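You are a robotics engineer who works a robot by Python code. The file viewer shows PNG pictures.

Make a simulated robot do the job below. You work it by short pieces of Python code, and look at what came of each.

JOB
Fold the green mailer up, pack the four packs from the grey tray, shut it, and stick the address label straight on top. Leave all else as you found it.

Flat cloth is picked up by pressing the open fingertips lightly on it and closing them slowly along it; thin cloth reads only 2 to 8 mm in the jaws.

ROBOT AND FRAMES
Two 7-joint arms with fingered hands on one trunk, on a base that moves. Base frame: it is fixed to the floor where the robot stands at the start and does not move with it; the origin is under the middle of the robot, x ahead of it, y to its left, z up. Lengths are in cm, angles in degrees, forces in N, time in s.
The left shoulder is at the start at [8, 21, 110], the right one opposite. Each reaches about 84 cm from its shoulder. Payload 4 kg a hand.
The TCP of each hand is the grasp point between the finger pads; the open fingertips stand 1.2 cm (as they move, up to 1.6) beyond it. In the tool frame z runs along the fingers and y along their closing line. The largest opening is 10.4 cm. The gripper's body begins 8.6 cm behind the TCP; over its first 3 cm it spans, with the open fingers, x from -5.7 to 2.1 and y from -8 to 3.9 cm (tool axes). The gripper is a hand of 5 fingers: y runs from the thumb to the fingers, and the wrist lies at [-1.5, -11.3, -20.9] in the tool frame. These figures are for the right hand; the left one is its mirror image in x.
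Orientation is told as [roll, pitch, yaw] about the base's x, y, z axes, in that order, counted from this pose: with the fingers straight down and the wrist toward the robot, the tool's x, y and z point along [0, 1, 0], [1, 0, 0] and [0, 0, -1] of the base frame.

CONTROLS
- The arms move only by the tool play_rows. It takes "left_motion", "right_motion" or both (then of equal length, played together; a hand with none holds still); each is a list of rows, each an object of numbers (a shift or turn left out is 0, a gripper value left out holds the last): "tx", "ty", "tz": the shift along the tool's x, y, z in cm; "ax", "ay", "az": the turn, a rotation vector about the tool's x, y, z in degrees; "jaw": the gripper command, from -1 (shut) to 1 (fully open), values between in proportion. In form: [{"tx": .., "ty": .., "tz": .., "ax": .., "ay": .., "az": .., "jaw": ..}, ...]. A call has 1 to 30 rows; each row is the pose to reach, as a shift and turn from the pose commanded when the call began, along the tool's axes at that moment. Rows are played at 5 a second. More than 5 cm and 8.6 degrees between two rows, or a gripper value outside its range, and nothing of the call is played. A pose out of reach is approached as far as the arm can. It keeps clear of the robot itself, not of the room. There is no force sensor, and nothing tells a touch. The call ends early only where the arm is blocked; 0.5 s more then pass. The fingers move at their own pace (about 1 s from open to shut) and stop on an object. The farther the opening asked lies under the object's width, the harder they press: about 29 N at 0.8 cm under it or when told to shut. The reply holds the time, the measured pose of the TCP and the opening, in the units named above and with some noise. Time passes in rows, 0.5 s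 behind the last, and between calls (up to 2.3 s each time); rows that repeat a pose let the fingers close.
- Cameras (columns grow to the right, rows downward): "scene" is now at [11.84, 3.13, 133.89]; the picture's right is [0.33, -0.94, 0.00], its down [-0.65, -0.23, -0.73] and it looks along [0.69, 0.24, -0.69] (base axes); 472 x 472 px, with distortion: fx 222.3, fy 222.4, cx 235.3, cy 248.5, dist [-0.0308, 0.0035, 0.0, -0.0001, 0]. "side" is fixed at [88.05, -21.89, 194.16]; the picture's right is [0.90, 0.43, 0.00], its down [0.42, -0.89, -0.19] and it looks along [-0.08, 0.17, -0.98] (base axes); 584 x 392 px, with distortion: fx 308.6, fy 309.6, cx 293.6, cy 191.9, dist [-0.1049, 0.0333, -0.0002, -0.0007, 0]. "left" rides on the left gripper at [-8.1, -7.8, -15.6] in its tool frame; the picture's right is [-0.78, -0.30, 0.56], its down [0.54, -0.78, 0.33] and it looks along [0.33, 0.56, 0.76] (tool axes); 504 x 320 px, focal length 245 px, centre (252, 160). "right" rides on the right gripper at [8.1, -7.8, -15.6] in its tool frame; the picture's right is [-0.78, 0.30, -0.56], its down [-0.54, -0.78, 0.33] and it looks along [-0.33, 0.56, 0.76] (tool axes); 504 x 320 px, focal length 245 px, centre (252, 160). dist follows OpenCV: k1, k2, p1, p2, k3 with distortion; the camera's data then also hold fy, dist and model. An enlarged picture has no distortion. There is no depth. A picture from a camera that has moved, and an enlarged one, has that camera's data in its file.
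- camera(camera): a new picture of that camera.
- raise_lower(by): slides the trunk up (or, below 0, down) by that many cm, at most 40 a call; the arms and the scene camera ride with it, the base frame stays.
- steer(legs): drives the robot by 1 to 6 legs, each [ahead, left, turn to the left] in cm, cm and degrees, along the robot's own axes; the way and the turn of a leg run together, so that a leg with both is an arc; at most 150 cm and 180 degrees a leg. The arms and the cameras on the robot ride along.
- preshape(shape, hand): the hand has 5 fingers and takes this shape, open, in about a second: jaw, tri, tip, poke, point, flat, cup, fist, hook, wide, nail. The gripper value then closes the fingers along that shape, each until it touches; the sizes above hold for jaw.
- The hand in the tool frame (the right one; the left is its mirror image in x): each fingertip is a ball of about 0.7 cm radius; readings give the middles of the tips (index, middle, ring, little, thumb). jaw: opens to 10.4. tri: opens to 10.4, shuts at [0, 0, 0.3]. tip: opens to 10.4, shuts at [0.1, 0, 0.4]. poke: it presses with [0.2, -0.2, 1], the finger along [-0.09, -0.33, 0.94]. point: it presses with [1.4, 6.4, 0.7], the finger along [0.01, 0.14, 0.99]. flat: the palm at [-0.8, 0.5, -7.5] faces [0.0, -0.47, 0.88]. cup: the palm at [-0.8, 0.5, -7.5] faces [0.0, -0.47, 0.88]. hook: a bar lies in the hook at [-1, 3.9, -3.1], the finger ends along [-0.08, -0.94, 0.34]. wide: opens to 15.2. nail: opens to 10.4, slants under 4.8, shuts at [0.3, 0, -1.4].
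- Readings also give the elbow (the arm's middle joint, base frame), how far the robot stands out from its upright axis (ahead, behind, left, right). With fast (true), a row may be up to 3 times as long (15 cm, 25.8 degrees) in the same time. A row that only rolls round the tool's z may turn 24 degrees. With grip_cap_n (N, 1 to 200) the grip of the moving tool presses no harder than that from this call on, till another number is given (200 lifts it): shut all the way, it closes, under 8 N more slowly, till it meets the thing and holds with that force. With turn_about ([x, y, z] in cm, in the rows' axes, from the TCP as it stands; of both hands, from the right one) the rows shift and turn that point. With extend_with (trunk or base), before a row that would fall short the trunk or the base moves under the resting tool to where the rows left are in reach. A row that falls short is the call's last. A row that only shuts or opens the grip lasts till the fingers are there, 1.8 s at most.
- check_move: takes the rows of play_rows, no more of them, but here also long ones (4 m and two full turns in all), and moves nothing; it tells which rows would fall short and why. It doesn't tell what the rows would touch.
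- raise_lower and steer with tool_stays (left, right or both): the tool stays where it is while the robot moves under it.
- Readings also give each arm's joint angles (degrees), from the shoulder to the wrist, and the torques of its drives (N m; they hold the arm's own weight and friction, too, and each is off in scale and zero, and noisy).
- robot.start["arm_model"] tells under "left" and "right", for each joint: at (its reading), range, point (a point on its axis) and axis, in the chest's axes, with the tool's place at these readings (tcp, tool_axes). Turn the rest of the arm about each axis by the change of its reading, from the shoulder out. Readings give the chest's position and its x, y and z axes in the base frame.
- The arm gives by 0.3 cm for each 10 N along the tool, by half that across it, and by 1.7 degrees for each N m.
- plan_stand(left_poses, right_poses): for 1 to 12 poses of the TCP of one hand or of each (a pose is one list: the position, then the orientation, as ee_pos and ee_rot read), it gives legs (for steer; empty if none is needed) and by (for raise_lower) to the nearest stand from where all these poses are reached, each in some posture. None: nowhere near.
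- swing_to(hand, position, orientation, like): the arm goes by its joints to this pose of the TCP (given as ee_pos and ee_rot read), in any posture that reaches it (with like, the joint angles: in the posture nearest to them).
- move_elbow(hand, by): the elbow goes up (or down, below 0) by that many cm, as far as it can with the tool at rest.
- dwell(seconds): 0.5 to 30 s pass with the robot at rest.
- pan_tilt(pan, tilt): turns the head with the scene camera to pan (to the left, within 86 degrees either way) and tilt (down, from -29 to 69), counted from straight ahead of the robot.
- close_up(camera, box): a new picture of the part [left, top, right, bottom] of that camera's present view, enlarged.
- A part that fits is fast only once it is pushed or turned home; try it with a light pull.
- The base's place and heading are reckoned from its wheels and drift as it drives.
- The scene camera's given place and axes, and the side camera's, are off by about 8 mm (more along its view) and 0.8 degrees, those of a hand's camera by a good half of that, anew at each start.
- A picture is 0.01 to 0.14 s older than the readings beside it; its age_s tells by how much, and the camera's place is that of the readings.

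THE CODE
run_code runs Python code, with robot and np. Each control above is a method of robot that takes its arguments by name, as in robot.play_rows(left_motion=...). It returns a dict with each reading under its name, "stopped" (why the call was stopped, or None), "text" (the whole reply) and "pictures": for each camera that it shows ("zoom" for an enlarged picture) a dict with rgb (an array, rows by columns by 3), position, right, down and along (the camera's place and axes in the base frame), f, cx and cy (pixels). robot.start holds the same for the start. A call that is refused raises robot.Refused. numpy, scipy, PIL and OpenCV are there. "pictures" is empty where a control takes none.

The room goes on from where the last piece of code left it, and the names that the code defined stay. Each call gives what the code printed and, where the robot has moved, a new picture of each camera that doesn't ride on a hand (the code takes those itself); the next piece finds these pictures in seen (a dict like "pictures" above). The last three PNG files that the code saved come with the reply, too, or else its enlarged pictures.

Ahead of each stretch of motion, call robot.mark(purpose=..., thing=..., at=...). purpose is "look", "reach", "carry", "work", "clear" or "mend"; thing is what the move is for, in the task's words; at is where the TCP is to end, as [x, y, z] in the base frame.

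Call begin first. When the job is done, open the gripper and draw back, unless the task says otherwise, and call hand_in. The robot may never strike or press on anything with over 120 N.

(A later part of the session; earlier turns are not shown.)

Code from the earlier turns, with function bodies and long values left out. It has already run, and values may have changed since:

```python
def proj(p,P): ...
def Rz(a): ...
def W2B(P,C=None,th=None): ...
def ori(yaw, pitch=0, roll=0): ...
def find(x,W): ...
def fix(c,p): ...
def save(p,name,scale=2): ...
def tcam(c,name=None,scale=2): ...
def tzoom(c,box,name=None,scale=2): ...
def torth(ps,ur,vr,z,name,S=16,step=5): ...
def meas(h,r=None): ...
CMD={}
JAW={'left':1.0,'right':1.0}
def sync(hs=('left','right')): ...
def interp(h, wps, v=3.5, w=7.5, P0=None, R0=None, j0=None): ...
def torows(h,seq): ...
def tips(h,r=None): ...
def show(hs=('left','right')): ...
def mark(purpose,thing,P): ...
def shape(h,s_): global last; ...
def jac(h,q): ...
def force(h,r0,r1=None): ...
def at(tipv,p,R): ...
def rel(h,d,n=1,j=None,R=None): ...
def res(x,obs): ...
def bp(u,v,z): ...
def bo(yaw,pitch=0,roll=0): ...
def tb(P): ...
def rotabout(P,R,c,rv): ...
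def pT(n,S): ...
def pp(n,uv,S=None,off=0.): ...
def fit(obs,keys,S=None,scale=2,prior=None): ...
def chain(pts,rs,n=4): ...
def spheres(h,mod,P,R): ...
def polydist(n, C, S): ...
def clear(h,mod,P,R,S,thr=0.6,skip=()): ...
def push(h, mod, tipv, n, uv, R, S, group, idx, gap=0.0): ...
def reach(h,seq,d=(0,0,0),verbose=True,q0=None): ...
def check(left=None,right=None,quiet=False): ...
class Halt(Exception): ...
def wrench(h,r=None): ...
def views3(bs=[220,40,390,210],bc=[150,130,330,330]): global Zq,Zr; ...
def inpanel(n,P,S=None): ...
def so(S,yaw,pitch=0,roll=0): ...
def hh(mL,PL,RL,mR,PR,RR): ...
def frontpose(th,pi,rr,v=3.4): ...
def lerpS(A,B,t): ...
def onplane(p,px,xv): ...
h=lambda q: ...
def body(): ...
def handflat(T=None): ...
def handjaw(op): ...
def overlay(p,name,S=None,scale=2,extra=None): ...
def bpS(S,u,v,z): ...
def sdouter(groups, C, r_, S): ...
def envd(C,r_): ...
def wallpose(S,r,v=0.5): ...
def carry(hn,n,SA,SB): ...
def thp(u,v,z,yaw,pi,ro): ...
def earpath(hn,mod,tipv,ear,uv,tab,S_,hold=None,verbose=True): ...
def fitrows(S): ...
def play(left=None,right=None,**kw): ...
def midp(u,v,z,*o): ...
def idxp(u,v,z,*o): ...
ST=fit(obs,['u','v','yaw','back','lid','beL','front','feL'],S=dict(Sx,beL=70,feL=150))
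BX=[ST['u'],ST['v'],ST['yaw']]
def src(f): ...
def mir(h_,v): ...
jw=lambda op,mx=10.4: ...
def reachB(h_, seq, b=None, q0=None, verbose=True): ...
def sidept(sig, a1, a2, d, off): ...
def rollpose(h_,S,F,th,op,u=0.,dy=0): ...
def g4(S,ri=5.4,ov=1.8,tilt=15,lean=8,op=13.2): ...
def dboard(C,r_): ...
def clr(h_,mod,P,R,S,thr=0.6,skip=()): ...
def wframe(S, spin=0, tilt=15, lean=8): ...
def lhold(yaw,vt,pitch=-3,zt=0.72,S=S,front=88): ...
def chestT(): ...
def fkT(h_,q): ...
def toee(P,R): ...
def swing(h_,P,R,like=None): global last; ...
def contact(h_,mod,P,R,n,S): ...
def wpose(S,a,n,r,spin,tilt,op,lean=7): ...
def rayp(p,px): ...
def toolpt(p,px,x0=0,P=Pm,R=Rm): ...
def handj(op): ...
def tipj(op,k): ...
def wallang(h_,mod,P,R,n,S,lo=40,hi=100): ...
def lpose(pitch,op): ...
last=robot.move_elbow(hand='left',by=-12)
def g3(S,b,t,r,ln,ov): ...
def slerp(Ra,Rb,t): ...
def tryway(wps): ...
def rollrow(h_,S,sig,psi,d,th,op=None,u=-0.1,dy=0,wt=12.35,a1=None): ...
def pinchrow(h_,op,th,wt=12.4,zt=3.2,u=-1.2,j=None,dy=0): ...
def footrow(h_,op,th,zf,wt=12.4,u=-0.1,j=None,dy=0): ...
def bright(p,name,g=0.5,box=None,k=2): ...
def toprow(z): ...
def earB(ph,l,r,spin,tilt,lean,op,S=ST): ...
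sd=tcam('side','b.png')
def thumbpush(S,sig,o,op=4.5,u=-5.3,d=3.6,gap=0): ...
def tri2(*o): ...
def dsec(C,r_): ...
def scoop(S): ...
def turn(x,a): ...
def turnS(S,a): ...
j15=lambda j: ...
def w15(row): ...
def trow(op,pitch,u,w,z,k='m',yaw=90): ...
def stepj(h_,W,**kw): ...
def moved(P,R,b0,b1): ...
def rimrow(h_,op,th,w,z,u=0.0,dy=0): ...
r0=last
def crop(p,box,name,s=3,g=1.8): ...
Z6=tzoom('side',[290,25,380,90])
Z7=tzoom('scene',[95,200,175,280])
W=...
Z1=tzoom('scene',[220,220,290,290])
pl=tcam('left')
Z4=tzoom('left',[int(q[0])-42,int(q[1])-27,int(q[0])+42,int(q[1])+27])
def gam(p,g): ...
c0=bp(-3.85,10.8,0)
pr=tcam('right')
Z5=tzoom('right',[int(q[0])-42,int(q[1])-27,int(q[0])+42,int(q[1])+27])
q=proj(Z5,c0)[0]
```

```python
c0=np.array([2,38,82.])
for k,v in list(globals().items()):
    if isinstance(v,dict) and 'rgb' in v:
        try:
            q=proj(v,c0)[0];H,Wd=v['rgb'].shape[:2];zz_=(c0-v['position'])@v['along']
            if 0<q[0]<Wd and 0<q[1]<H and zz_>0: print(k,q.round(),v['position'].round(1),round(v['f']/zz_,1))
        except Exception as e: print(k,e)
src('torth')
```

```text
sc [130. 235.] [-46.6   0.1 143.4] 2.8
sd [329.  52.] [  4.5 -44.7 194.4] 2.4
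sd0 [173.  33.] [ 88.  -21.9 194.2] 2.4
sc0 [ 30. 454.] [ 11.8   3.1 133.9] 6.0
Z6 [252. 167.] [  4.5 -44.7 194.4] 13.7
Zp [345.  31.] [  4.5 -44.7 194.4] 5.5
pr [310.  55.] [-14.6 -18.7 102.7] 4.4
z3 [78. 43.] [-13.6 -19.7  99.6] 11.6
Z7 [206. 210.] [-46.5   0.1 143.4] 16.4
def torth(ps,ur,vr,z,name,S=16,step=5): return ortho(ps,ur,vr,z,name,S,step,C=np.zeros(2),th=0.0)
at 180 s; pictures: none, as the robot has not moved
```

```python
Z8=tzoom('side',[275,10,375,90])
torth([Z8,Z7],(-14,18),(24,52),82.22,'a.png',S=26,step=2)
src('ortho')
torth([sd],(-14,18),(24,52),82.22,'b.png',S=26,step=2)
for a,b in [((775,628),(785,270)),((160,490),(622,740))]: print(tri2((Z6,a),(Z7,b)))
```

```text
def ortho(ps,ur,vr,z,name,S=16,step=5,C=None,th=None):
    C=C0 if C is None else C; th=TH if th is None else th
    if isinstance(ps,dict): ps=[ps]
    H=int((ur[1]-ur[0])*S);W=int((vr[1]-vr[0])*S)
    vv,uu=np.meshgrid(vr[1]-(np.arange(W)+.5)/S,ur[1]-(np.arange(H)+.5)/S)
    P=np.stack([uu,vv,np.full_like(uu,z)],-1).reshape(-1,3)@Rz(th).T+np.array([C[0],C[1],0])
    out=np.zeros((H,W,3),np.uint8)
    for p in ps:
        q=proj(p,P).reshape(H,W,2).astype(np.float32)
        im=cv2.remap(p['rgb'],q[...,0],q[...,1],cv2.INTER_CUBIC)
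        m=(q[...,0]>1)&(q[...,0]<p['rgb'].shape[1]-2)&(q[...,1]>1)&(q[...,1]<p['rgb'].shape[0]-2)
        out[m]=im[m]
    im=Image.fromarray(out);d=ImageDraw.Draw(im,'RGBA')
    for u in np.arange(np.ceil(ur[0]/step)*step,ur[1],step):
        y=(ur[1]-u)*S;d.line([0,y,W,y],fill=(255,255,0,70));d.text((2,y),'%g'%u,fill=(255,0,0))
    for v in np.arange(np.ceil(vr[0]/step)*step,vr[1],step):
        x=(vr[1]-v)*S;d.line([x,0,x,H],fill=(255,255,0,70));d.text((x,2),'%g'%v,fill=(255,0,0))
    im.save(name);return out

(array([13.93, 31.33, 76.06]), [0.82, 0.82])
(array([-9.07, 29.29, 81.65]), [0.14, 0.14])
at 180 s; pictures: a.png, b.png
```

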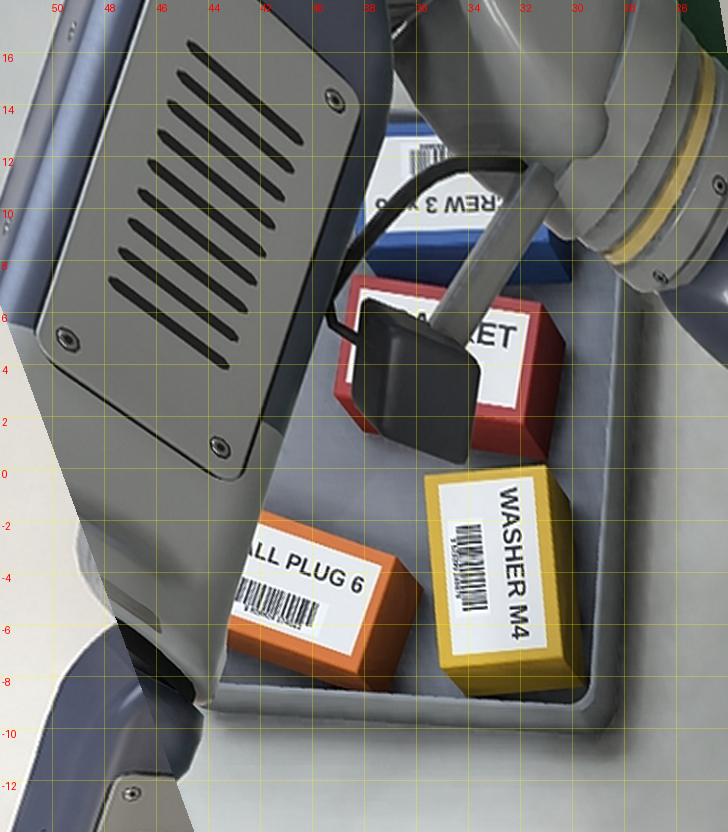

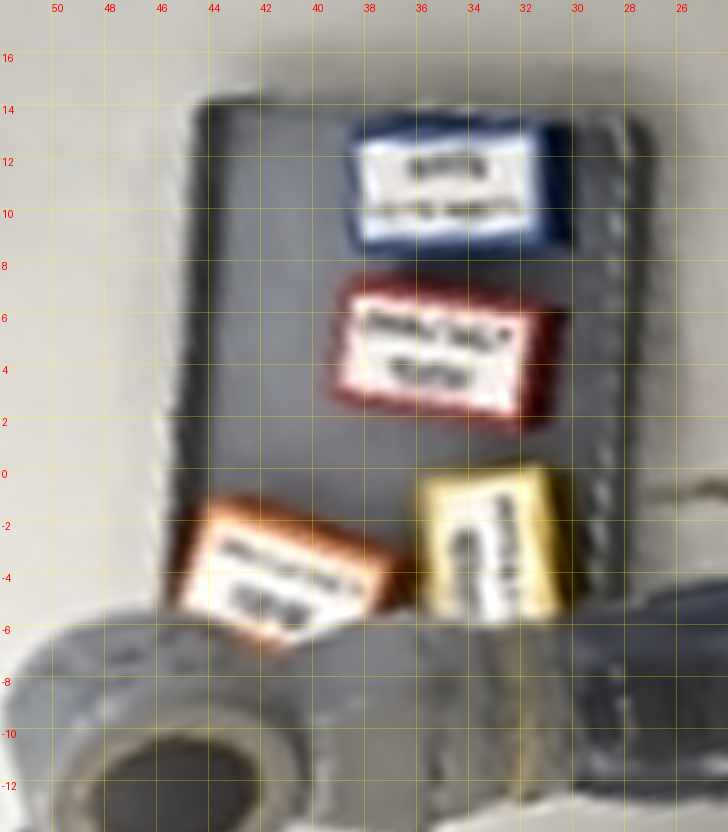

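```python
PK={'red':(4.6,35.15,-99.2),'blue':(10.95,34.9,-88.5),'yellow':(-3.8,33.0,-85),'orange':(-4.55,41.05,-17)}
cp=W2B(last['chest position']);print(cp,last['chest axes'])
def wingpose(h_,S,phi,alpha,s=9.0,t=4.2,beta=38):
    sg=1 if h_=='left' else -1;k='wingL' if sg>0 else 'wingR'
    S2=dict(S,lid=180-S['back']-alpha,wingL=phi,wingR=phi);Rn,_=pT(k,S2)
    es=Rn[:,0];et=sg*Rn[:,1];nin=Rn[:,2];b=np.radians(beta)
    z=-np.cos(b)*et-np.sin(b)*es;y=-nin;R=np.c_[np.cross(y,z),y,z]
    return pp(k,(14.35+s,sg*(10.4+t)),S2)[0]-0.35*z,R,S2
for b in [(cp[0],cp[1],0,cp[2]),(cp[0],cp[1],0,cp[2]-8),(cp[0],cp[1],0,cp[2]-14),(cp[0]+5,cp[1]+3,0,cp[2]),(cp[0]+5,cp[1]+3,0,cp[2]-6)]:
    print('--',np.round(b,1))
    for roll in (15,25):
        seq=[(np.array([PK[k][0],PK[k][1],81.8]),ori(PK[k][2],0,roll if k in('red','blue') else 0)) for k in ('yellow','red','blue')]
        reachB('left',seq,b)
    for h_ in ('left','right'):
        seq=[wingpose(h_,ST,ph,al) for ph,al in [(0,95),(30,95),(60,95),(92,90),(92,70),(92,55)]]
        reachB(h_,seq,b)
```

```text
[-57.85   1.11 122.14] [[0.9746, 0.2241, -0.0004], [-0.2241, 0.9746, -0.0004], [0.0003, 0.0005, 1.0]]
-- [-57.9   1.1   0.  122.1]
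left err [0.  1.4 4. ] q0 [  43.   58.  -59.   38.   84.  -87. -100.] qN [  25.   70.  -49.    5.   88.  -73. -126.]
left err [0.  0.  1.9] q0 [  43.   58.  -59.   38.   84.  -87. -100.] qN [  26.   68.  -46.    5.   90.  -69. -135.]
left err [0.  0.  0.  0.  0.  3.8] q0 [ 42.  45. -43.  69.  74. -66.  16.] qN [-99.  10.  66.  89. -90. -71. 169.]
right err [0.  0.  0.  0.  0.  4.2] q0 [ 30.  40. -30.  73.  62. -68.  20.] qN [-80.  13.  40.  83. -90. -78. 169.]
-- [-57.9   1.1   0.  114.1]
left err [0.  0.  2.4] q0 [ 46.  63. -57.  48.  85. -94. -90.] qN [  25.   77.  -48.    5.   87.  -80. -121.]
left err [0.  0.  0.1] q0 [ 46.  63. -57.  48.  85. -94. -90.] qN [  26.   76.  -45.    5.   89.  -77. -129.]
left err [0. 0. 0. 0. 0. 0.] q0 [ 41.  53. -40.  74.  74. -73.  26.] qN [ -3.   9. -44.  95. -80. -86. 168.]
right err [0. 0. 0. 0. 0. 0.] q0 [ 29.  47. -27.  78.  61. -76.  29.] qN [-23.  15. -30.  87. -80. -93. 169.]
-- [-57.9   1.1   0.  108.1]
left err [0.  0.  1.7] q0 [ 47.  68. -55.  52.  88. -99. -84.] qN [  25.   83.  -48.    5.   87.  -86. -117.]
left err [0. 0. 0.] q0 [ 47.  68. -55.  52.  88. -99. -84.] qN [  30.   78.  -46.   16.   87.  -81. -120.]
left err [0. 0. 0. 0. 0. 0.] q0 [ 40.  60. -39.  75.  76. -77.  32.] qN [-18.  12. -26. 102. -79. -87. 156.]
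right err [0. 0. 0. 0. 0. 0.] q0 [ 28.  55. -26.  79.  62. -81.  35.] qN [-30.  18. -22.  95. -81. -93. 158.]
-- [-52.9   4.1   0.  122.1]
left err [0. 0. 0.] q0 [ 54.  49. -62.  60.  79. -88. -90.] qN [  27.   67.  -49.   11.   87.  -76. -122.]
left err [0. 0. 0.] q0 [ 54.  49. -62.  60.  79. -88. -90.] qN [  36.   57.  -49.   32.   85.  -70. -121.]
left err [0.  0.  0.  0.  0.  4.3] q0 [ 43.  34. -40.  85.  65. -71.  21.] qN [-104.    5.   56.   91.  -87.  -87.  169.]
right err [0.  0.  0.  0.  0.  4.3] q0 [ 37.  32. -29.  84.  61. -76.  18.] qN [-104.    4.   56.   92.  -85.  -87.  169.]
-- [-52.9   4.1   0.  116.1]
left err [0. 0. 0.] q0 [ 55.  53. -60.  66.  82. -94. -83.] qN [  32.   67.  -50.   26.   85.  -81. -111.]
left err [0. 0. 0.] q0 [ 55.  53. -60.  66.  82. -94. -83.] qN [  40.   60.  -50.   41.   83.  -75. -112.]
left err [0.  0.  0.  0.  0.  0.8] q0 [ 42.  41. -38.  89.  66. -76.  30.] qN [-88.   5.  38.  95. -89. -89. 169.]
right err [0.  0.  0.  0.  0.  0.8] q0 [ 36.  39. -27.  88.  62. -81.  26.] qN [-91.   3.  41.  97. -88. -89. 169.]
at 180 s; pictures: none, as the robot has not moved
```

```python
def wingpose(h_,S,phi,alpha,ob=0,s=9.5,t=4.2,beta=45,hp=None):
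    # pinch on the wing; ob: hand lags behind the wing by this angle (wrist outward)
    sg=1 if h_=='left' else -1;k='wingL' if sg>0 else 'wingR'
    S2=dict(S,lid=180-S['back']-alpha,wingL=phi,wingR=phi);Rn,_=pT(k,S2)
    es=Rn[:,0];et=sg*Rn[:,1];nin=Rn[:,2];b=np.radians(beta)
    z=-np.cos(b)*et-np.sin(b)*es;y=-nin;o=np.radians(ob)
    z,y=z*np.cos(o)-y*np.sin(o),y*np.cos(o)+z*np.sin(o)
    R=np.c_[np.cross(y,z),y,z]
    return pp(k,(14.35+s,sg*(10.4+t)),S2)[0]-0.35*z,R,S2
m0=handj(0.2)
for zc in (122,116,110):
  for beta0,beta1 in ((20,40),(40,50),(50,65)):
    print('--',zc,beta0,beta1)
    K=[(0,95,-15,beta0),(30,95,-3,beta0),(60,93,10,beta0),(92,88,24,beta0),(92,70,24,(beta0+beta1)/2),(92,52,24,beta1)]
    SQ={}
    for h_ in ('left','right'):
        SQ[h_]=[wingpose(h_,ST,ph,al,ob,beta=be) for ph,al,ob,be in K]
        Q,E=reachB(h_,SQ[h_],(cp[0],cp[1],0,zc))
    if zc==122:
        for a,b in zip(SQ['left'],SQ['right']): print('   ',b[0].round(1),hh(m0,a[0],a[1],m0,b[0],b[1]),clr('right',m0,b[0],b[1],b[2],0.8))
```

```text
-- 122 20 40
left err [0.  0.  0.  0.  0.  3.1] q0 [ 45.  29. -38.  78.  76. -52.  16.] qN [ 31. -18. -44. 101. -90. -26. 169.]
right err [0.  0.  0.  0.  0.  3.3] q0 [ 31.  24. -26.  82.  66. -51.  20.] qN [ 33. -14. -58.  98. -90. -39. 169.]
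    [  3.1 -11.4  96.8] 27.27 {'wingR': (-0.05, 93)}
    [  0.9 -10.8  97. ] 25.61 {'wingR': (-0.03, 93)}
    [-1.  -9.2 97. ] 22.12 {'wingR': (-0.05, 93)}
    [-2.5 -6.9 96.6] 5.94 {'wingR': (-0.13, 93)}
    [-5.2 -6.9 94.7] 6.05 {'wingR': (-0.13, 93)}
    [-7.1 -6.9 92.1] 6.2 {'feR': (0.39, 76), 'wingR': (-0.13, 93), 'sideR': (-0.22, 77), 'rimR': (-0.22, 77), 'inR': (0.25, 77)}
-- 122 40 50
left err [0. 0. 0. 0. 0. 0.] q0 [ 38.  31. -33.  85.  54. -59.  21.] qN [  4. -13. -27. 102. -75. -38. 161.]
right err [0. 0. 0. 0. 0. 0.] q0 [ 26.  28. -24.  87.  45. -59.  25.] qN [-10.  -6. -26.  98. -75. -52. 166.]
    [  3.1 -11.4  96.9] 27.24 {'wingR': (-0.05, 93)}
    [  1.  -10.8  97.1] 25.61 {'wingR': (-0.03, 93)}
    [-1.  -9.2 97.1] 20.05 {'wingR': (-0.05, 93)}
    [-2.4 -6.9 96.7] 6.2 {'wingR': (-0.13, 93)}
    [-5.1 -6.9 94.8] 6.29 {'wingR': (-0.13, 93)}
    [-7.1 -6.9 92.1] 6.39 {'feR': (0.38, 77), 'wingR': (-0.13, 93), 'sideR': (0.02, 77), 'rimR': (0.02, 77), 'inR': (0.39, 77)}
-- 122 50 65
left err [0. 0. 0. 0. 0. 0.] q0 [ 35.  33. -32.  87.  44. -63.  22.] qN [  5.  -7. -28. 110. -45. -55. 132.]
right err [0. 0. 0. 0. 0. 0.] q0 [ 23.  30. -25.  89.  36. -64.  26.] qN [ -9.  -1. -26. 105. -51. -65. 141.]
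    [  3.1 -11.3  96.9] 27.05 {'wingR': (-0.05, 93)}
    [  1.  -10.7  97.1] 21.66 {'wingR': (-0.03, 93)}
    [-0.9 -9.2 97.1] 16.81 {'wingR': (-0.05, 93)}
    [-2.4 -6.9 96.8] 6.39 {'wingR': (-0.13, 93)}
    [-5.1 -6.9 94.9] 6.56 {'wingR': (-0.13, 93)}
    [-7.1 -6.9 92.2] 6.75 {'wingR': (-0.13, 93), 'sideR': (0.61, 77), 'rimR': (0.61, 77)}
-- 116 20 40
left err [0.  0.  0.  0.  0.  0.1] q0 [ 43.  33. -34.  84.  71. -57.  27.] qN [ 24. -16. -42. 106. -89. -31. 169.]
right err [0.  0.  0.  0.  0.  0.3] q0 [ 29.  28. -23.  88.  61. -57.  31.] qN [ 28. -11. -58. 102. -89. -44. 169.]
-- 116 40 50
left err [0. 0. 0. 0. 0. 0.] q0 [ 37.  37. -30.  89.  53. -66.  29.] qN [  5. -10. -29. 112. -62. -45. 145.]
right err [0. 0. 0. 0. 0. 0.] q0 [ 24.  34. -22.  92.  43. -67.  32.] qN [ -9.  -4. -28. 108. -67. -57. 152.]
-- 116 50 65
left err [0. 0. 0. 0. 0. 0.] q0 [ 34.  40. -30.  91.  45. -71.  28.] qN [  5.  -0. -31. 118. -40. -67. 124.]
right err [0. 0. 0. 0. 0. 0.] q0 [ 22.  37. -23.  93.  36. -72.  32.] qN [ -9.   5. -28. 113. -46. -75. 133.]
-- 110 20 40
left err [0. 0. 0. 0. 0. 0.] q0 [ 40.  39. -30.  88.  68. -62.  37.] qN [  6.  -9. -31. 115. -71. -42. 152.]
right err [0. 0. 0. 0. 0. 0.] q0 [ 27.  34. -20.  92.  57. -63.  41.] qN [-10.  -2. -29. 110. -75. -56. 157.]
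-- 110 40 50
left err [0. 0. 0. 0. 0. 0.] q0 [ 35.  45. -28.  91.  53. -73.  36.] qN [  7.  -4. -35. 120. -53. -55. 133.]
right err [0. 0. 0. 0. 0. 0.] q0 [ 23.  42. -20.  93.  43. -75.  39.] qN [ -7.   3. -32. 115. -59. -66. 141.]
-- 110 50 65
left err [0. 0. 0. 0. 0. 0.] q0 [ 33.  48. -28.  92.  46. -78.  34.] qN [-16.   9. -11. 123. -37. -80. 116.]
right err [0. 0. 0. 0. 0. 0.] q0 [ 21.  46. -21.  94.  37. -80.  37.] qN [-25.  14. -12. 118. -43. -85. 123.]
at 180 s; pictures: none, as the robot has not moved
```

```python
PL,RL=CMD['left'];PR,RR=CMD['right']
Ro=ori(-17);j=jw(2.4)
WL=[(PL+[0,0,0.3],RL,j,2),(PL+[0,0.1,4.2],RL,j),(PL+[-0.3,2.0,8.0],ori(-98),j),(np.array([-7,26,96.5]),ori(-62),jw(4.5)),(np.array([-5.0,40.5,98.5]),Ro,jw(6.4))]
Pw,Rw,_=wingpose('right',ST,0,95,-15,beta=50)
Pwait=Pw-7.5*Rw[:,2]
WR=[(PR+[0,0,3.0],RR,JAW['right']),(np.array([-6,-13.5,95]),slerp(RR,Rw,0.25),jw(3.2,15.2)),(np.array([-3.5,-17.5,101]),slerp(RR,Rw,0.7),jw(4,15.2)),(Pwait,Rw,jw(4,15.2))]
rl=stepj('left',WL[:3],v=4.2);rl+=interp('left',WL[3:],v=4.5,w=8.2,P0=rl[-1][0],R0=rl[-1][1],j0=j)
rr=interp('right',WR,v=4,w=7)
print(len(rl),len(rr),Pwait)
for h_,rows,mx in (('left',rl,10.4),('right',rr,15.2)):
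    for r_ in rows: 
        o=clr(h_,handj((r_[2]+1)*mx/2),r_[0],r_[1],ST,0.8)
        if o: print(h_,r_[0].round(1),o)
print(check(left=rl,right=rr))
Q,E=reachB('right',rr);Q,E=reachB('left',rl)
```

```text
16 17 [  1.67 -15.97 102.6 ]
left [-6.3 14.9 84.4] {'feL': (0.72, 38), 'inL': (0.44, 38)}
left [-6.3 14.9 84.5] {'feL': (0.72, 38), 'inL': (0.44, 38)}
left [-6.3 15.  88.4] {'rimL': (0.55, 38), 'inL': (0.55, 38)}
True
right err [0. 0. 0. 0. 0. 0. 0. 0. 0. 0. 0. 0. 0. 0. 0. 0. 0.] q0 [ 29.  48. -48.  70.  75. -89. -69.] qN [ 28.  36. -21.  94.  41. -75.  25.]
left err [0. 0. 0. 0. 0. 0. 0. 0. 0. 0. 0. 0. 0. 0. 0. 0.] q0 [ 31.  55. -63.  56.  84. -88. -88.] qN [ 57.  49. -34.  84.  49. -91. -25.]
at 180 s; pictures: scene, side
```

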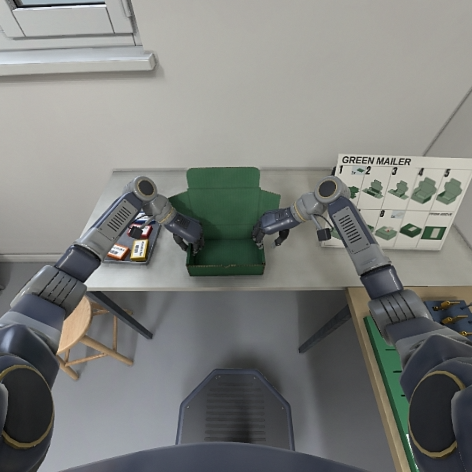

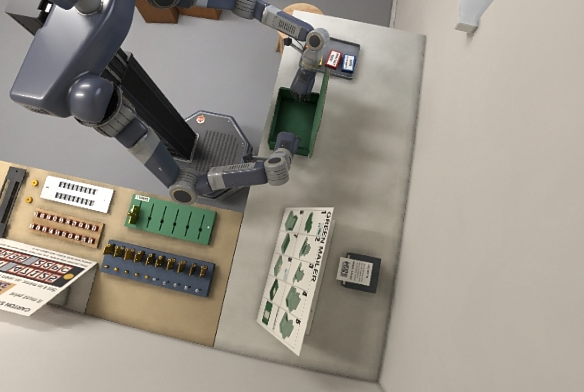

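```python
mark('reach','pack (orange, wall plug)',np.array([-5,40.5,87.5]))
play(left=rl,right=[(PR,RR,JAW['right'])]*2+rr)
print(last['chest position'],last['left_elbow'],last['right_elbow'])
dz=111-last['chest position'][2]
last=robot.raise_lower(by=float(round(dz,1)),tool_stays='right');print(last['stopped'],last['chest position'])
sync();show()
Zq=tzoom('side',[255,20,375,170],'a.png');Zr=tzoom('scene',[80,130,320,300],'b.png');pl=tcam('left','c.png')
```

```text
left pos [-4.93 40.44 98.36] err [ 0.07 -0.06 -0.14] rerr [-0.57  0.17  0.2 ] w 6.17 
   q [ 67.4  56.9 -53.2  85.   61.5 -81.9 -18.2] tq [ 0.23 11.7   4.53  3.82  0.27  0.78 -0.04]
right pos [  1.65 -15.93 102.45] err [-0.02  0.04 -0.15] rerr [-0.14 -0.07  0.13] w 3.79 
   q [ 38.   38.6 -35.3  94.8  45.4 -70.4  30.5] tq [ 0.63  9.71  2.52  5.6   0.39  1.14 -0.15]
[17.01, 7.43, 122.13] [22.26, 53.87, 104.75] [44.24, -19.58, 97.53]
None [17.01, 7.29, 110.96]
left pos [-4.97 40.45 87.37] err [0. 0. 0.] rerr [0. 0. 0.] w 6.17 
   q [ 67.4  56.9 -53.3  84.8  61.6 -81.8 -18.3] tq [ 0.23 11.23  4.62  3.56  0.2   0.84 -0.12]
right pos [  1.75 -15.91 102.6 ] err [0. 0. 0.] rerr [0. 0. 0.] w 3.79 
   q [ 35.3  55.9 -31.3  94.9  50.8 -81.9  41.5] tq [ 0.55 11.29  2.79  3.89  0.12  1.31 -0.15]
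at 187 s; pictures: scene, side, a.png, b.png, c.png
```

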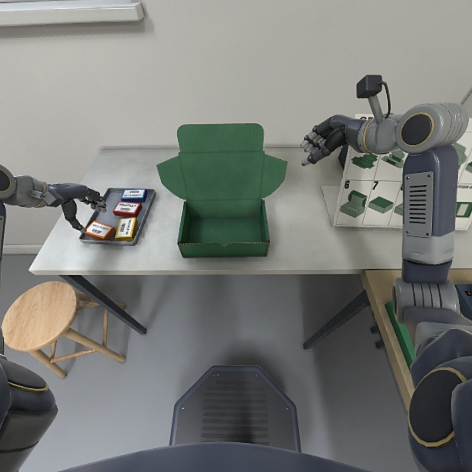

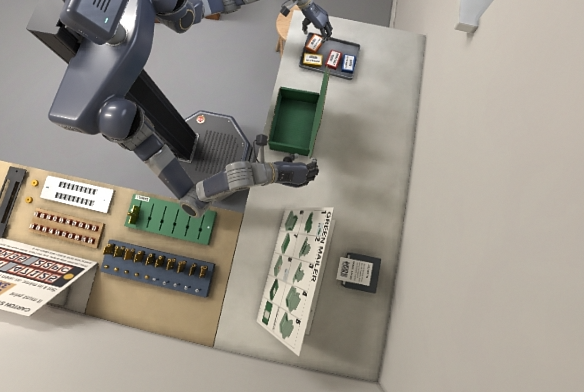

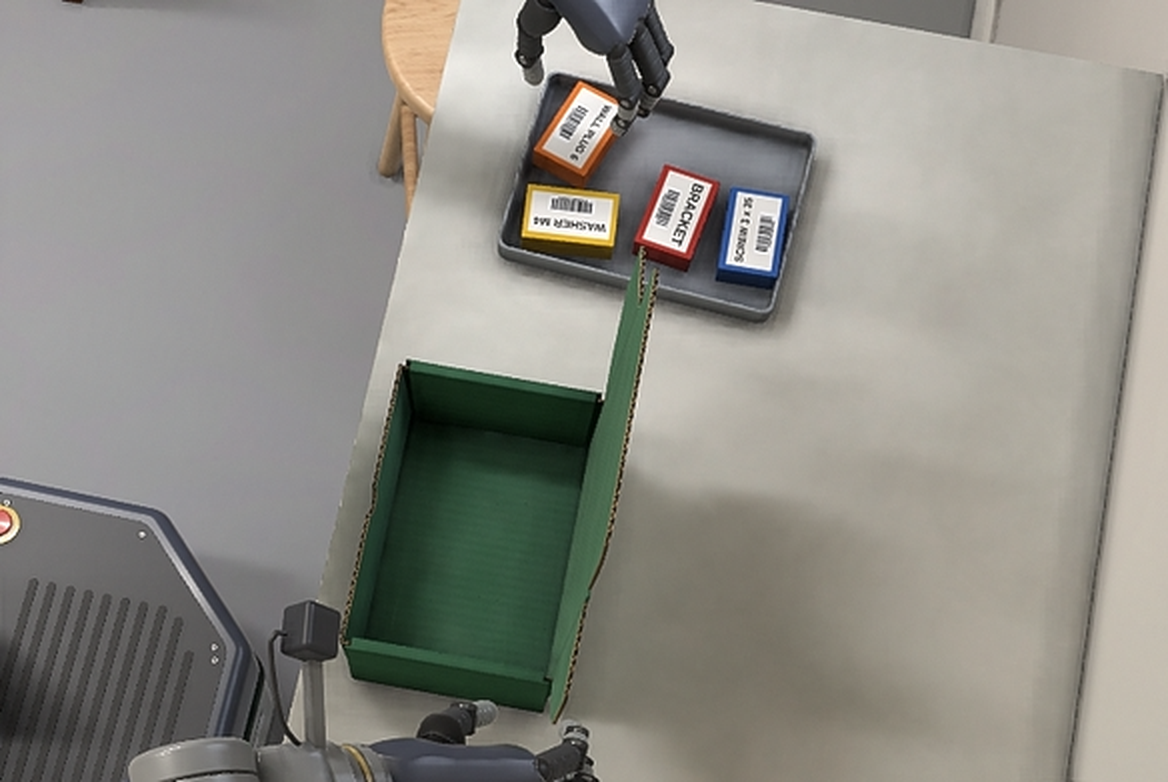

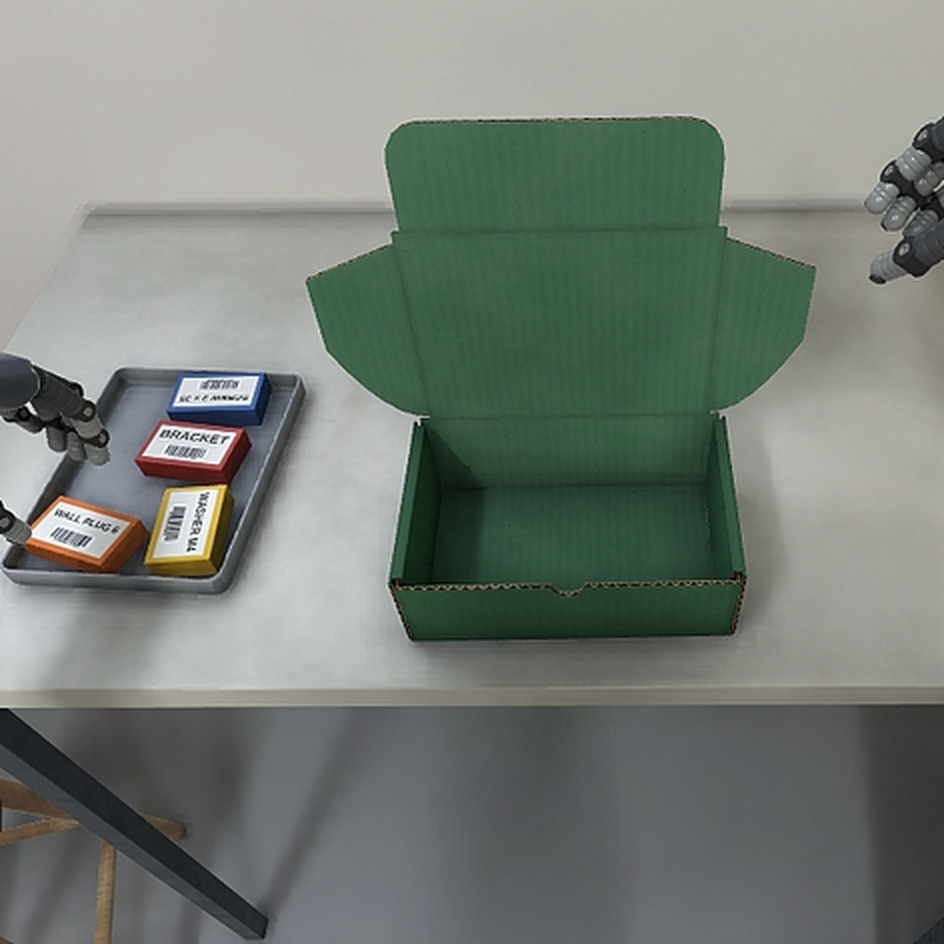

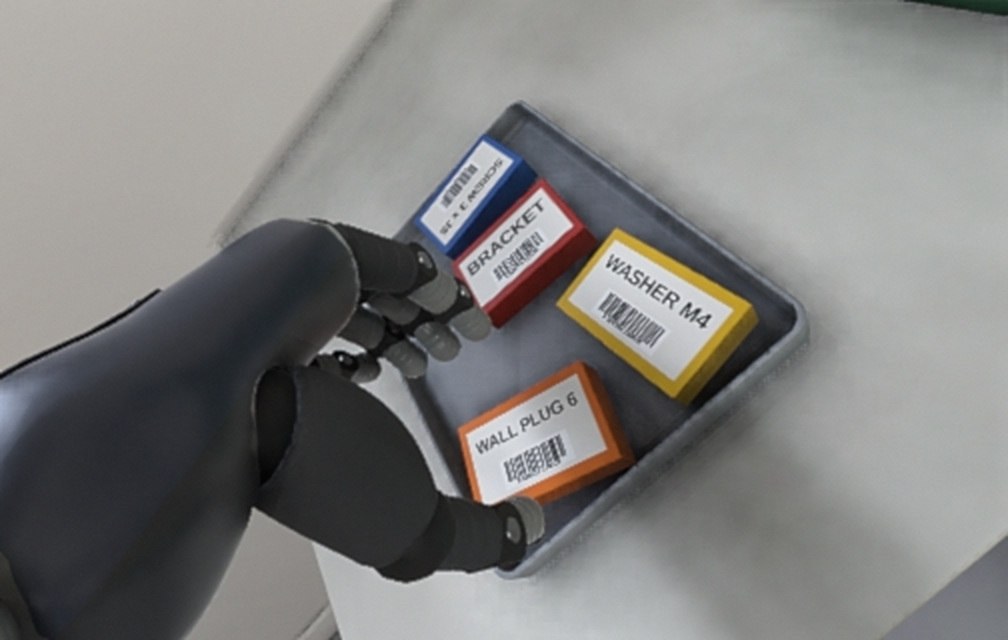

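```python
Z6=tzoom('side',[285,22,375,88]);bright(Z6,'a.png',1.0)
Z7=tzoom('scene',[75,175,165,265]);bright(Z7,'b.png',1.0)
Z8=tzoom('left',[190,100,430,300]);bright(Z8,'c.png',0.85)
```

```text
at 187 s; pictures: a.png, b.png, c.png
```

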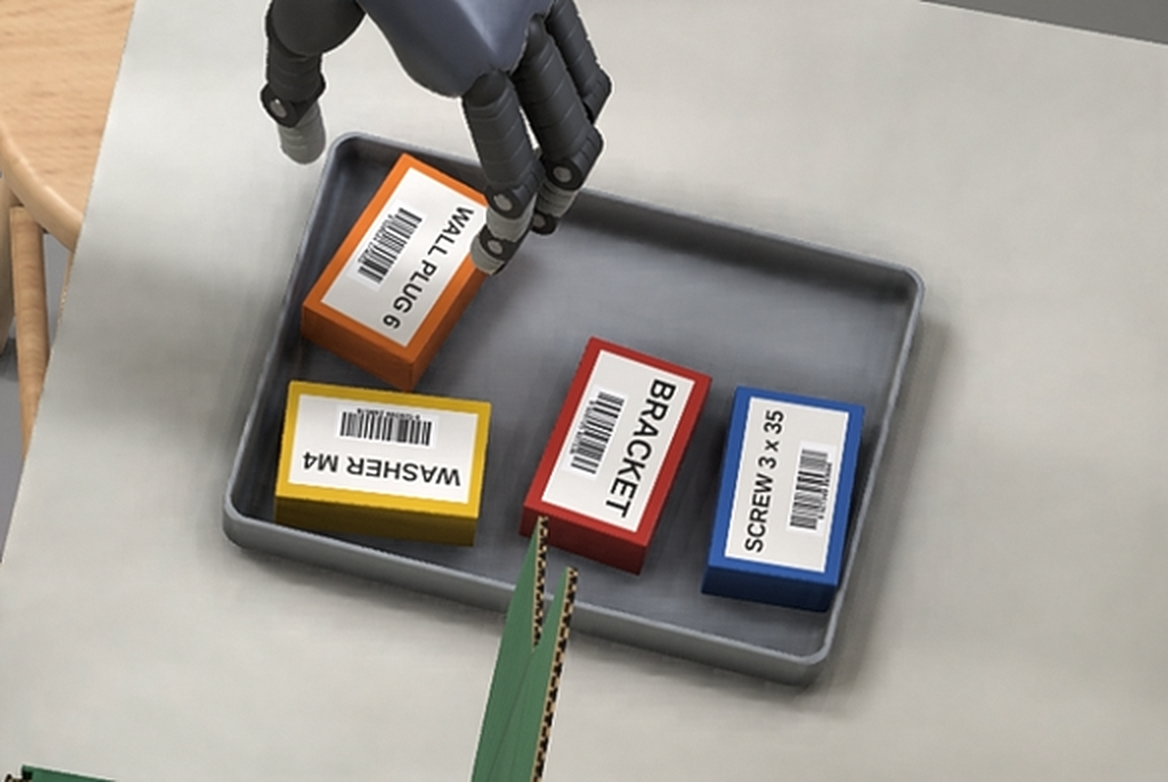

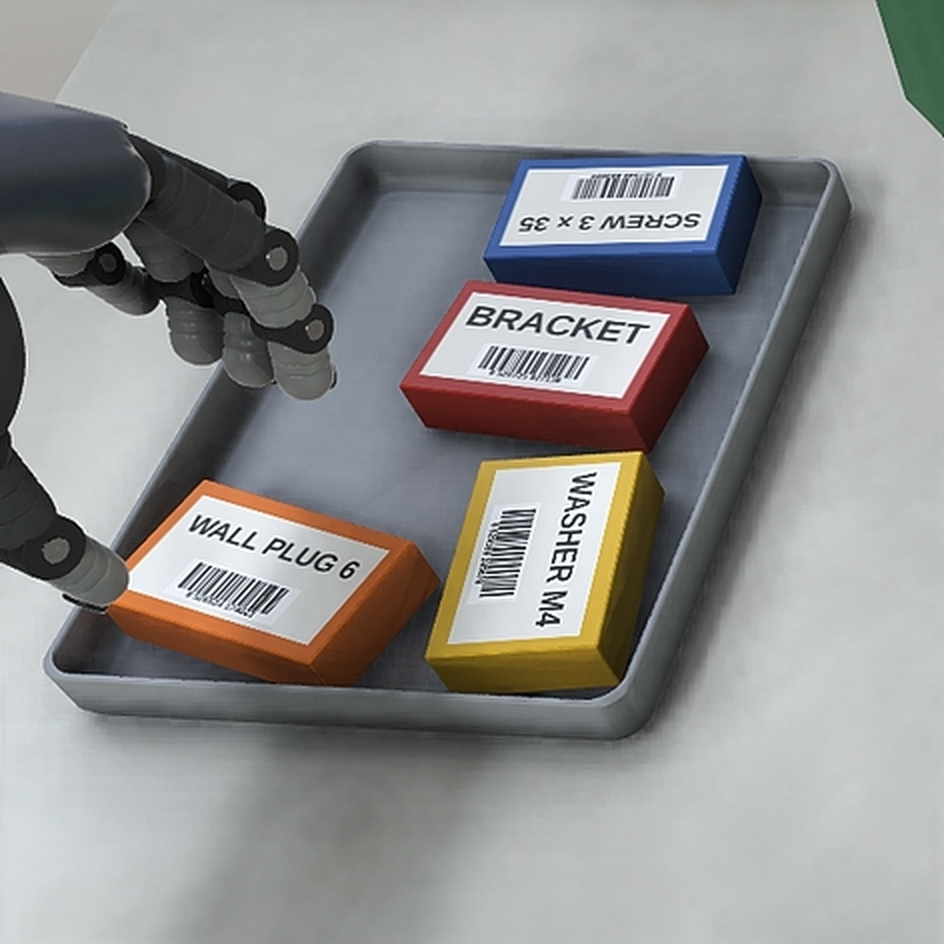

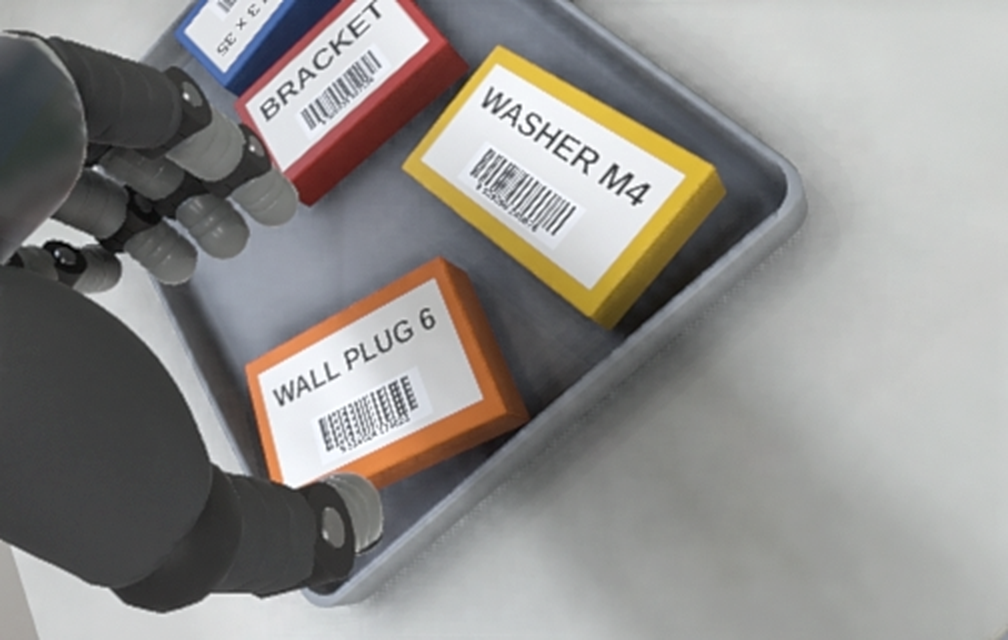

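```python
C={}
C['orange']=[tri2((Z6,(303,306)),(Z7,(311,665)),(Z8,(506,404))),tri2((Z6,(414,364)),(Z7,(414,543)),(Z8,(441,257))),tri2((Z7,(206,480)),(Z8,(246,366))),tri2((Z6,(404,153)),(Z7,(110,606)))]
C['yellow']=[tri2((Z6,(290,381)),(Z7,(424,655)),(Z8,(592,318))),tri2((Z6,(492,402)),(Z7,(482,461)),(Z8,(402,167))),tri2((Z6,(478,517)),(Z7,(644,451)),(Z8,(497,45))),tri2((Z6,(276,494)),(Z7,(599,649)),(Z8,(714,167)))]
C['red']=[tri2((Z6,(591,337)),(Z7,(400,383))),tri2((Z6,(712,377)),(Z7,(470,281)),(Z8,(235,99))),tri2((Z6,(647,545)),(Z7,(690,304))),tri2((Z6,(524,505)),(Z7,(629,414)))]
C['blue']=[tri2((Z6,(737,387)),(Z7,(485,256)),(Z8,(224,85))),tri2((Z6,(865,406)),(Z7,(521,160)),(Z8,(176,35))),tri2((Z6,(836,586)),(Z7,(746,155))),tri2((Z6,(707,566)),(Z7,(716,253)))]
for k,v in C.items():
    print(k,v)
    X=np.array([a[0] for a in v]);c=X.mean(0);e1=(X[1]-X[0]+X[2]-X[3])/2;e2=(X[3]-X[0]+X[2]-X[1])/2
    print('   centre',c.round(2),np.linalg.norm(e1).round(2),np.degrees(np.arctan2(e1[1],e1[0])).round(1),np.linalg.norm(e2).round(2),np.degrees(np.arctan2(e2[1],e2[0])).round(1))
# rim corners
print(tri2((Z6,(229,513)),(Z7,(620,701)),(Z8,(795,186))),tri2((Z6,(816,662)),(Z7,(828,163))),tri2((Z6,(916,272)),(Z7,(360,145))),tri2((Z6,(343,136)),(Z7,(50,668)),(Z8,(322,602))))
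for z in (81.7,):
    torth([Z6],(-11,16),(26,48),z,'a.png',S=34,step=1);torth([Z7],(-11,16),(26,48),z,'b.png',S=34,step=1);torth([Z8],(-11,16),(26,48),z,'c.png',S=34,step=1)
```

```text
orange [(array([-7.76, 38.34, 82.09]), [0.11, 0.07, 0.16]), (array([-3.29, 36.89, 82.04]), [0.1, 0.05, 0.14]), (array([ 0.06, 44.7 , 81.02]), [0.0, 0.0]), (array([-5.43, 45.26, 81.88]), [0.25, 0.25])]
   centre [-4.11 41.3  81.76] 5.1 -11.4 7.92 68.9
yellow [(array([-7.64, 35.15, 82.19]), [0.08, 0.08, 0.08]), (array([-0.17, 35.8 , 82.19]), [0.07, 0.09, 0.14]), (array([ 0.23, 31.05, 82.2 ]), [0.08, 0.1, 0.15]), (array([-7.22, 30.4 , 82.14]), [0.08, 0.1, 0.1])]
   centre [-3.7  33.1  82.18] 7.49 5.0 4.77 -85.1
red [(array([ 2.83, 39.07, 82.33]), [0.0, 0.0]), (array([ 7.53, 38.4 , 82.35]), [0.05, 0.18, 0.22]), (array([ 6.4 , 31.14, 82.22]), [0.04, 0.04]), (array([ 1.7 , 31.85, 82.17]), [0.03, 0.03])]
   centre [ 4.61 35.12 82.27] 4.75 -8.4 7.33 -98.9
blue [(array([ 8.55, 38.27, 82.36]), [0.13, 0.12, 0.25]), (array([13.27, 38.51, 82.22]), [0.07, 0.09, 0.16]), (array([13.43, 30.99, 82.2 ]), [0.01, 0.01]), (array([ 8.69, 30.83, 82.21]), [0.01, 0.01])]
   centre [10.98 34.65 82.25] 4.73 2.4 7.48 -88.9
(array([-8.78, 29.58, 81.71]), [0.09, 0.09, 0.09]) (array([13.28, 28.18, 81.91]), [0.12, 0.12]) (array([14.16, 44.28, 82.1 ]), [0.11, 0.11]) (array([-7.8 , 45.91, 81.89]), [0.09, 0.15, 0.21])
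at 187 s; pictures: a.png, b.png, c.png
```

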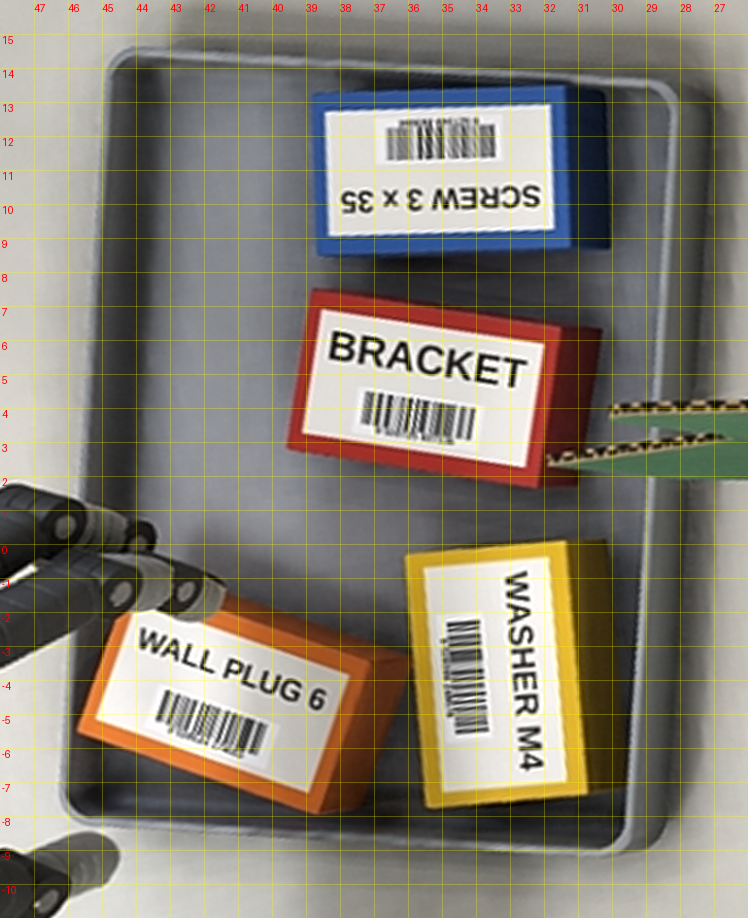

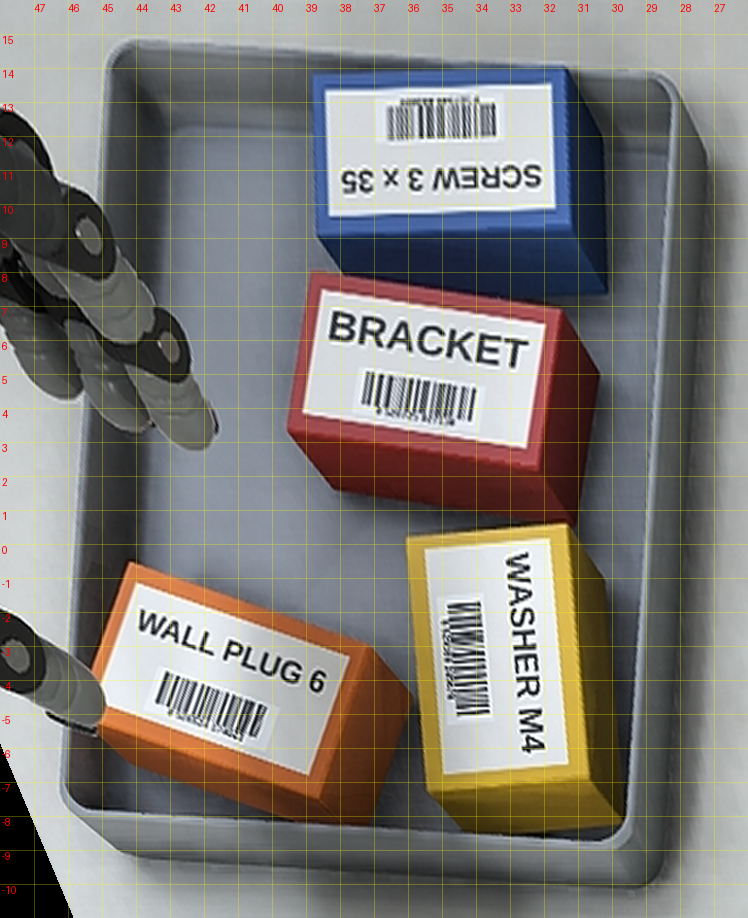

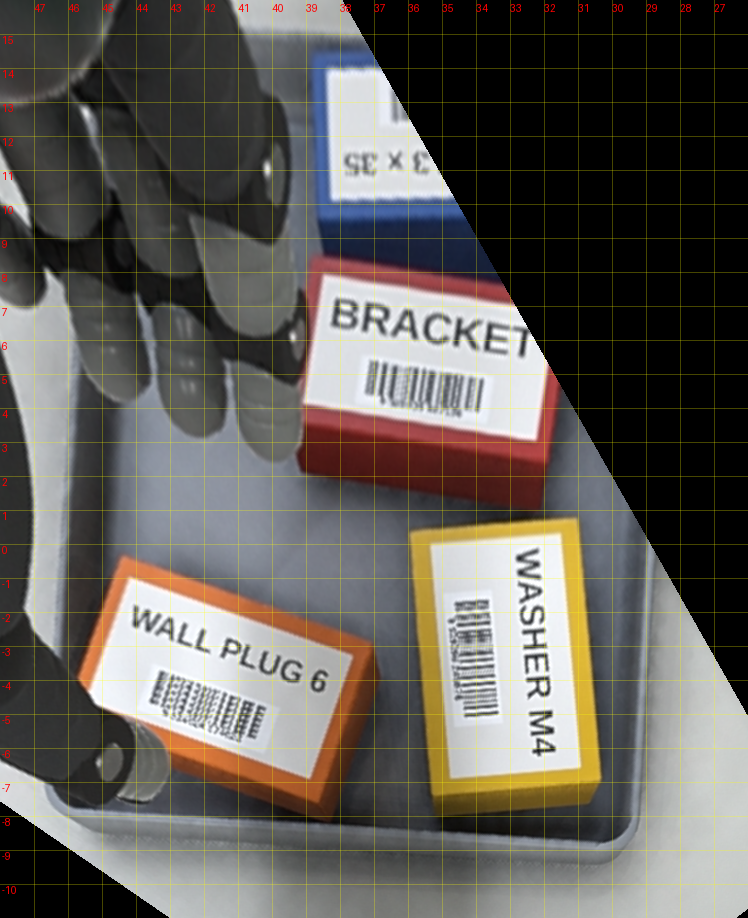

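```python
obs=[(Zr,(392,587),'front',(-14.45,11.2)),(Zr,(742,581),'front',(-14.45,-11.2)),(Zr,(392,232),'lid',(28.65,10.4)),(Zr,(727,226),'lid',(28.65,-10.4)),(Zr,(734,633),'base',(-7.4,-11.45)),(Zr,(410,640),'base',(-7.4,11.45)),(Zr,(306,280),'wingL',(25.8,16.5)),(Zr,(816,267),'wingR',(25.8,-16.5)),
(Zq,(401,366),'front',(-14.45,11.2)),(Zq,(344,641),'front',(-14.45,-11.2)),(Zq,(642,248),'wingL',(25.8,16.5)),(Zq,(555,721),'wingR',(25.8,-16.5)),(Zq,(351,677),'base',(-7.4,-11.45)),(Zq,(544,710),'base',(7.35,-11.45))]
S1=fit(obs,['u','v','yaw','front','back'],ST)
ST.update(S1);BX[:]=[ST['u'],ST['v'],ST['yaw']];A=Rz(np.radians(BX[2]))
overlay(Zr,'a.png',ST)
for nm,u,v,R,op in [('orange',-1.7,-4.4+1.2,bo(0),5.6),('yellow',-1.7,4.2,bo(0),5.6),('red',3.5,-4.5,bo(-90,0,25),8.2),('blue',3.5,4.8,bo(-90,0,25),8.2)]:
    print(nm,clr('left',handj(op),bp(u,v,1.45),R,ST,1.2))
```

```text
{'u': -5.44, 'v': 3.47, 'yaw': 1.22, 'front': 86.89, 'back': 85.56} res [  4.8  -0.4  -1.1  -0.5   3.1   4.    0.1   5.1  -1.7   1.    4.7  -0.2   4.1  -0.3   0.1   5.    0.6  -0.4  -2.3   1.2   3.8   2.3   6.6 -18.6
   2.4   1.   -2.9   2.1]
orange {'base': (0.35, 38), 'front': (0.59, 83), 'table': (0.55, 38)}
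yellow {'base': (0.35, 38), 'front': (0.59, 83), 'table': (0.55, 38)}
red {'base': (0.14, 38), 'back': (0.28, 77), 'lid': (1.09, 74), 'feR': (1.07, 30), 'beR': (0.35, 47), 'sideR': (0.6, 47), 'rimR': (0.19, 43), 'inR': (-0.05, 47), 'table': (0.34, 38)}
blue {'base': (0.14, 38), 'back': (0.28, 77), 'lid': (1.09, 74), 'beL': (0.59, 88), 'sideL': (0.9, 88), 'rimL': (0.77, 83), 'inL': (0.32, 88), 'table': (0.34, 38)}
at 187 s; pictures: a.png
```

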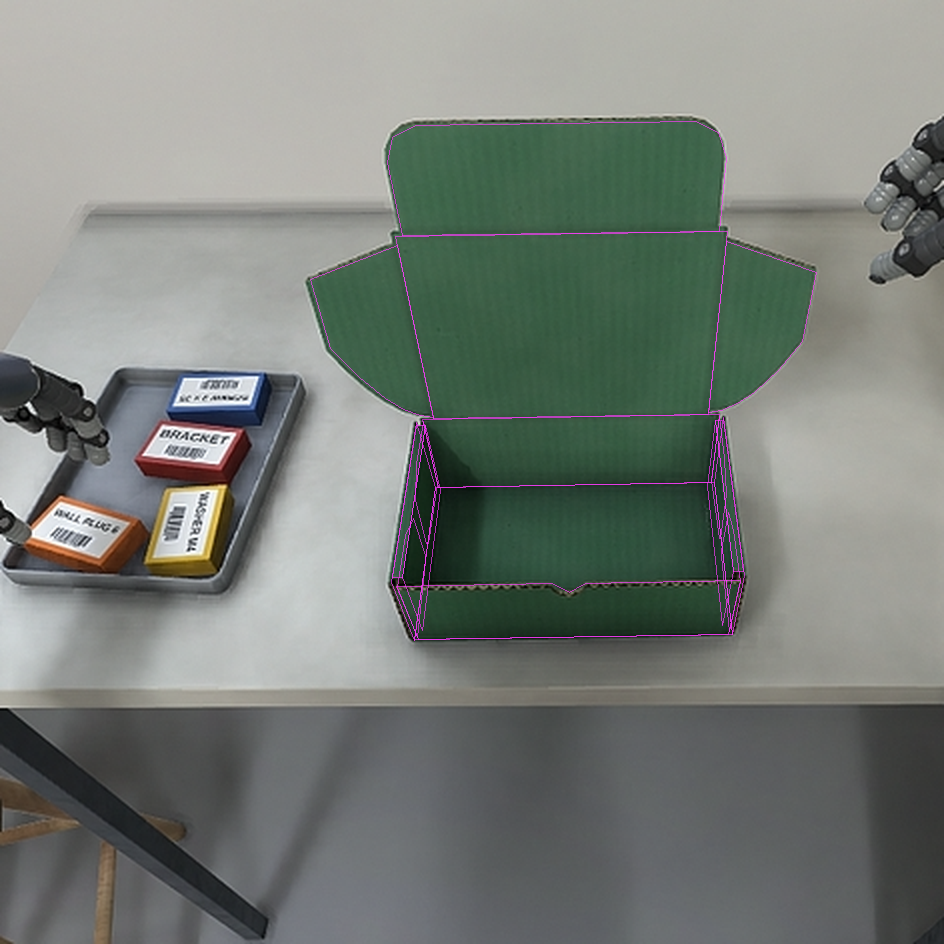

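```python
obs=[o for o in obs if o[1]!=(555,721)]
S1=fit(obs,['u','v','yaw','front','back'],ST);ST.update(S1);BX[:]=[ST['u'],ST['v'],ST['yaw']];A=Rz(np.radians(BX[2]))
Ro=ori(-18);Co=np.array([-4.39,41.15,81.9]);Pg=Co+1.25*Ro[:,0]
Pd=Pg+0.3*Ro[:,1]
W=[(Pd+[0,0,2.2],Ro,jw(5.7),2),(Pd+[0,0,0.6],Ro,jw(5.7)),(Pd,Ro,jw(5.7)),(Pg+0.1*Ro[:,1],Ro,-1,1),(Pg+0.1*Ro[:,1],Ro,-1,1)]
print(Pd+Ro@mir('left',tipj(5.7,'t')))
mark('reach','pack (orange, wall plug)',Pg)
r0=last
play(left=stepj('left',W),grip_cap_n=12)
print(last['left_fingertips'],force('left',r0))
pl=tcam('left','c.png');Z7=tzoom('scene',[75,175,165,265],'b.png')
```

```text
{'u': -5.48, 'v': 3.56, 'yaw': 1.64, 'front': 87.17, 'back': 85.03} res [ 4.   0.7 -1.9 -1.5  0.7  3.5 -2.9  3.3 -2.4  0.5  3.9  1.3  1.7 -0.2 -3.1  2.9 -0.4 -1.1 -1.1  0.8  4.3  0.4  3.1  0.6 -1.9  0.4]
[-7.16 43.36 81.62]
left pos [-3.85 42.44 81.73] err [ 0.06  0.13 -0.17] rerr [ 0.41 -0.03  0.1 ] w 3.9 
   q [ 67.   52.5 -54.5  77.7  59.4 -75.4 -27. ] tq [ 0.09 12.16  4.3   4.19  0.41  0.7  -0.01]
[[-0.59, 2.44, 0.44], [1.07, 2.35, 0.38], [2.78, 2.4, -0.06], [4.31, 2.11, -1.27], [-0.15, -3.34, 0.27]] [ 1.26  0.76 -2.12]
at 190 s; pictures: scene, side, c.png, b.png
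```

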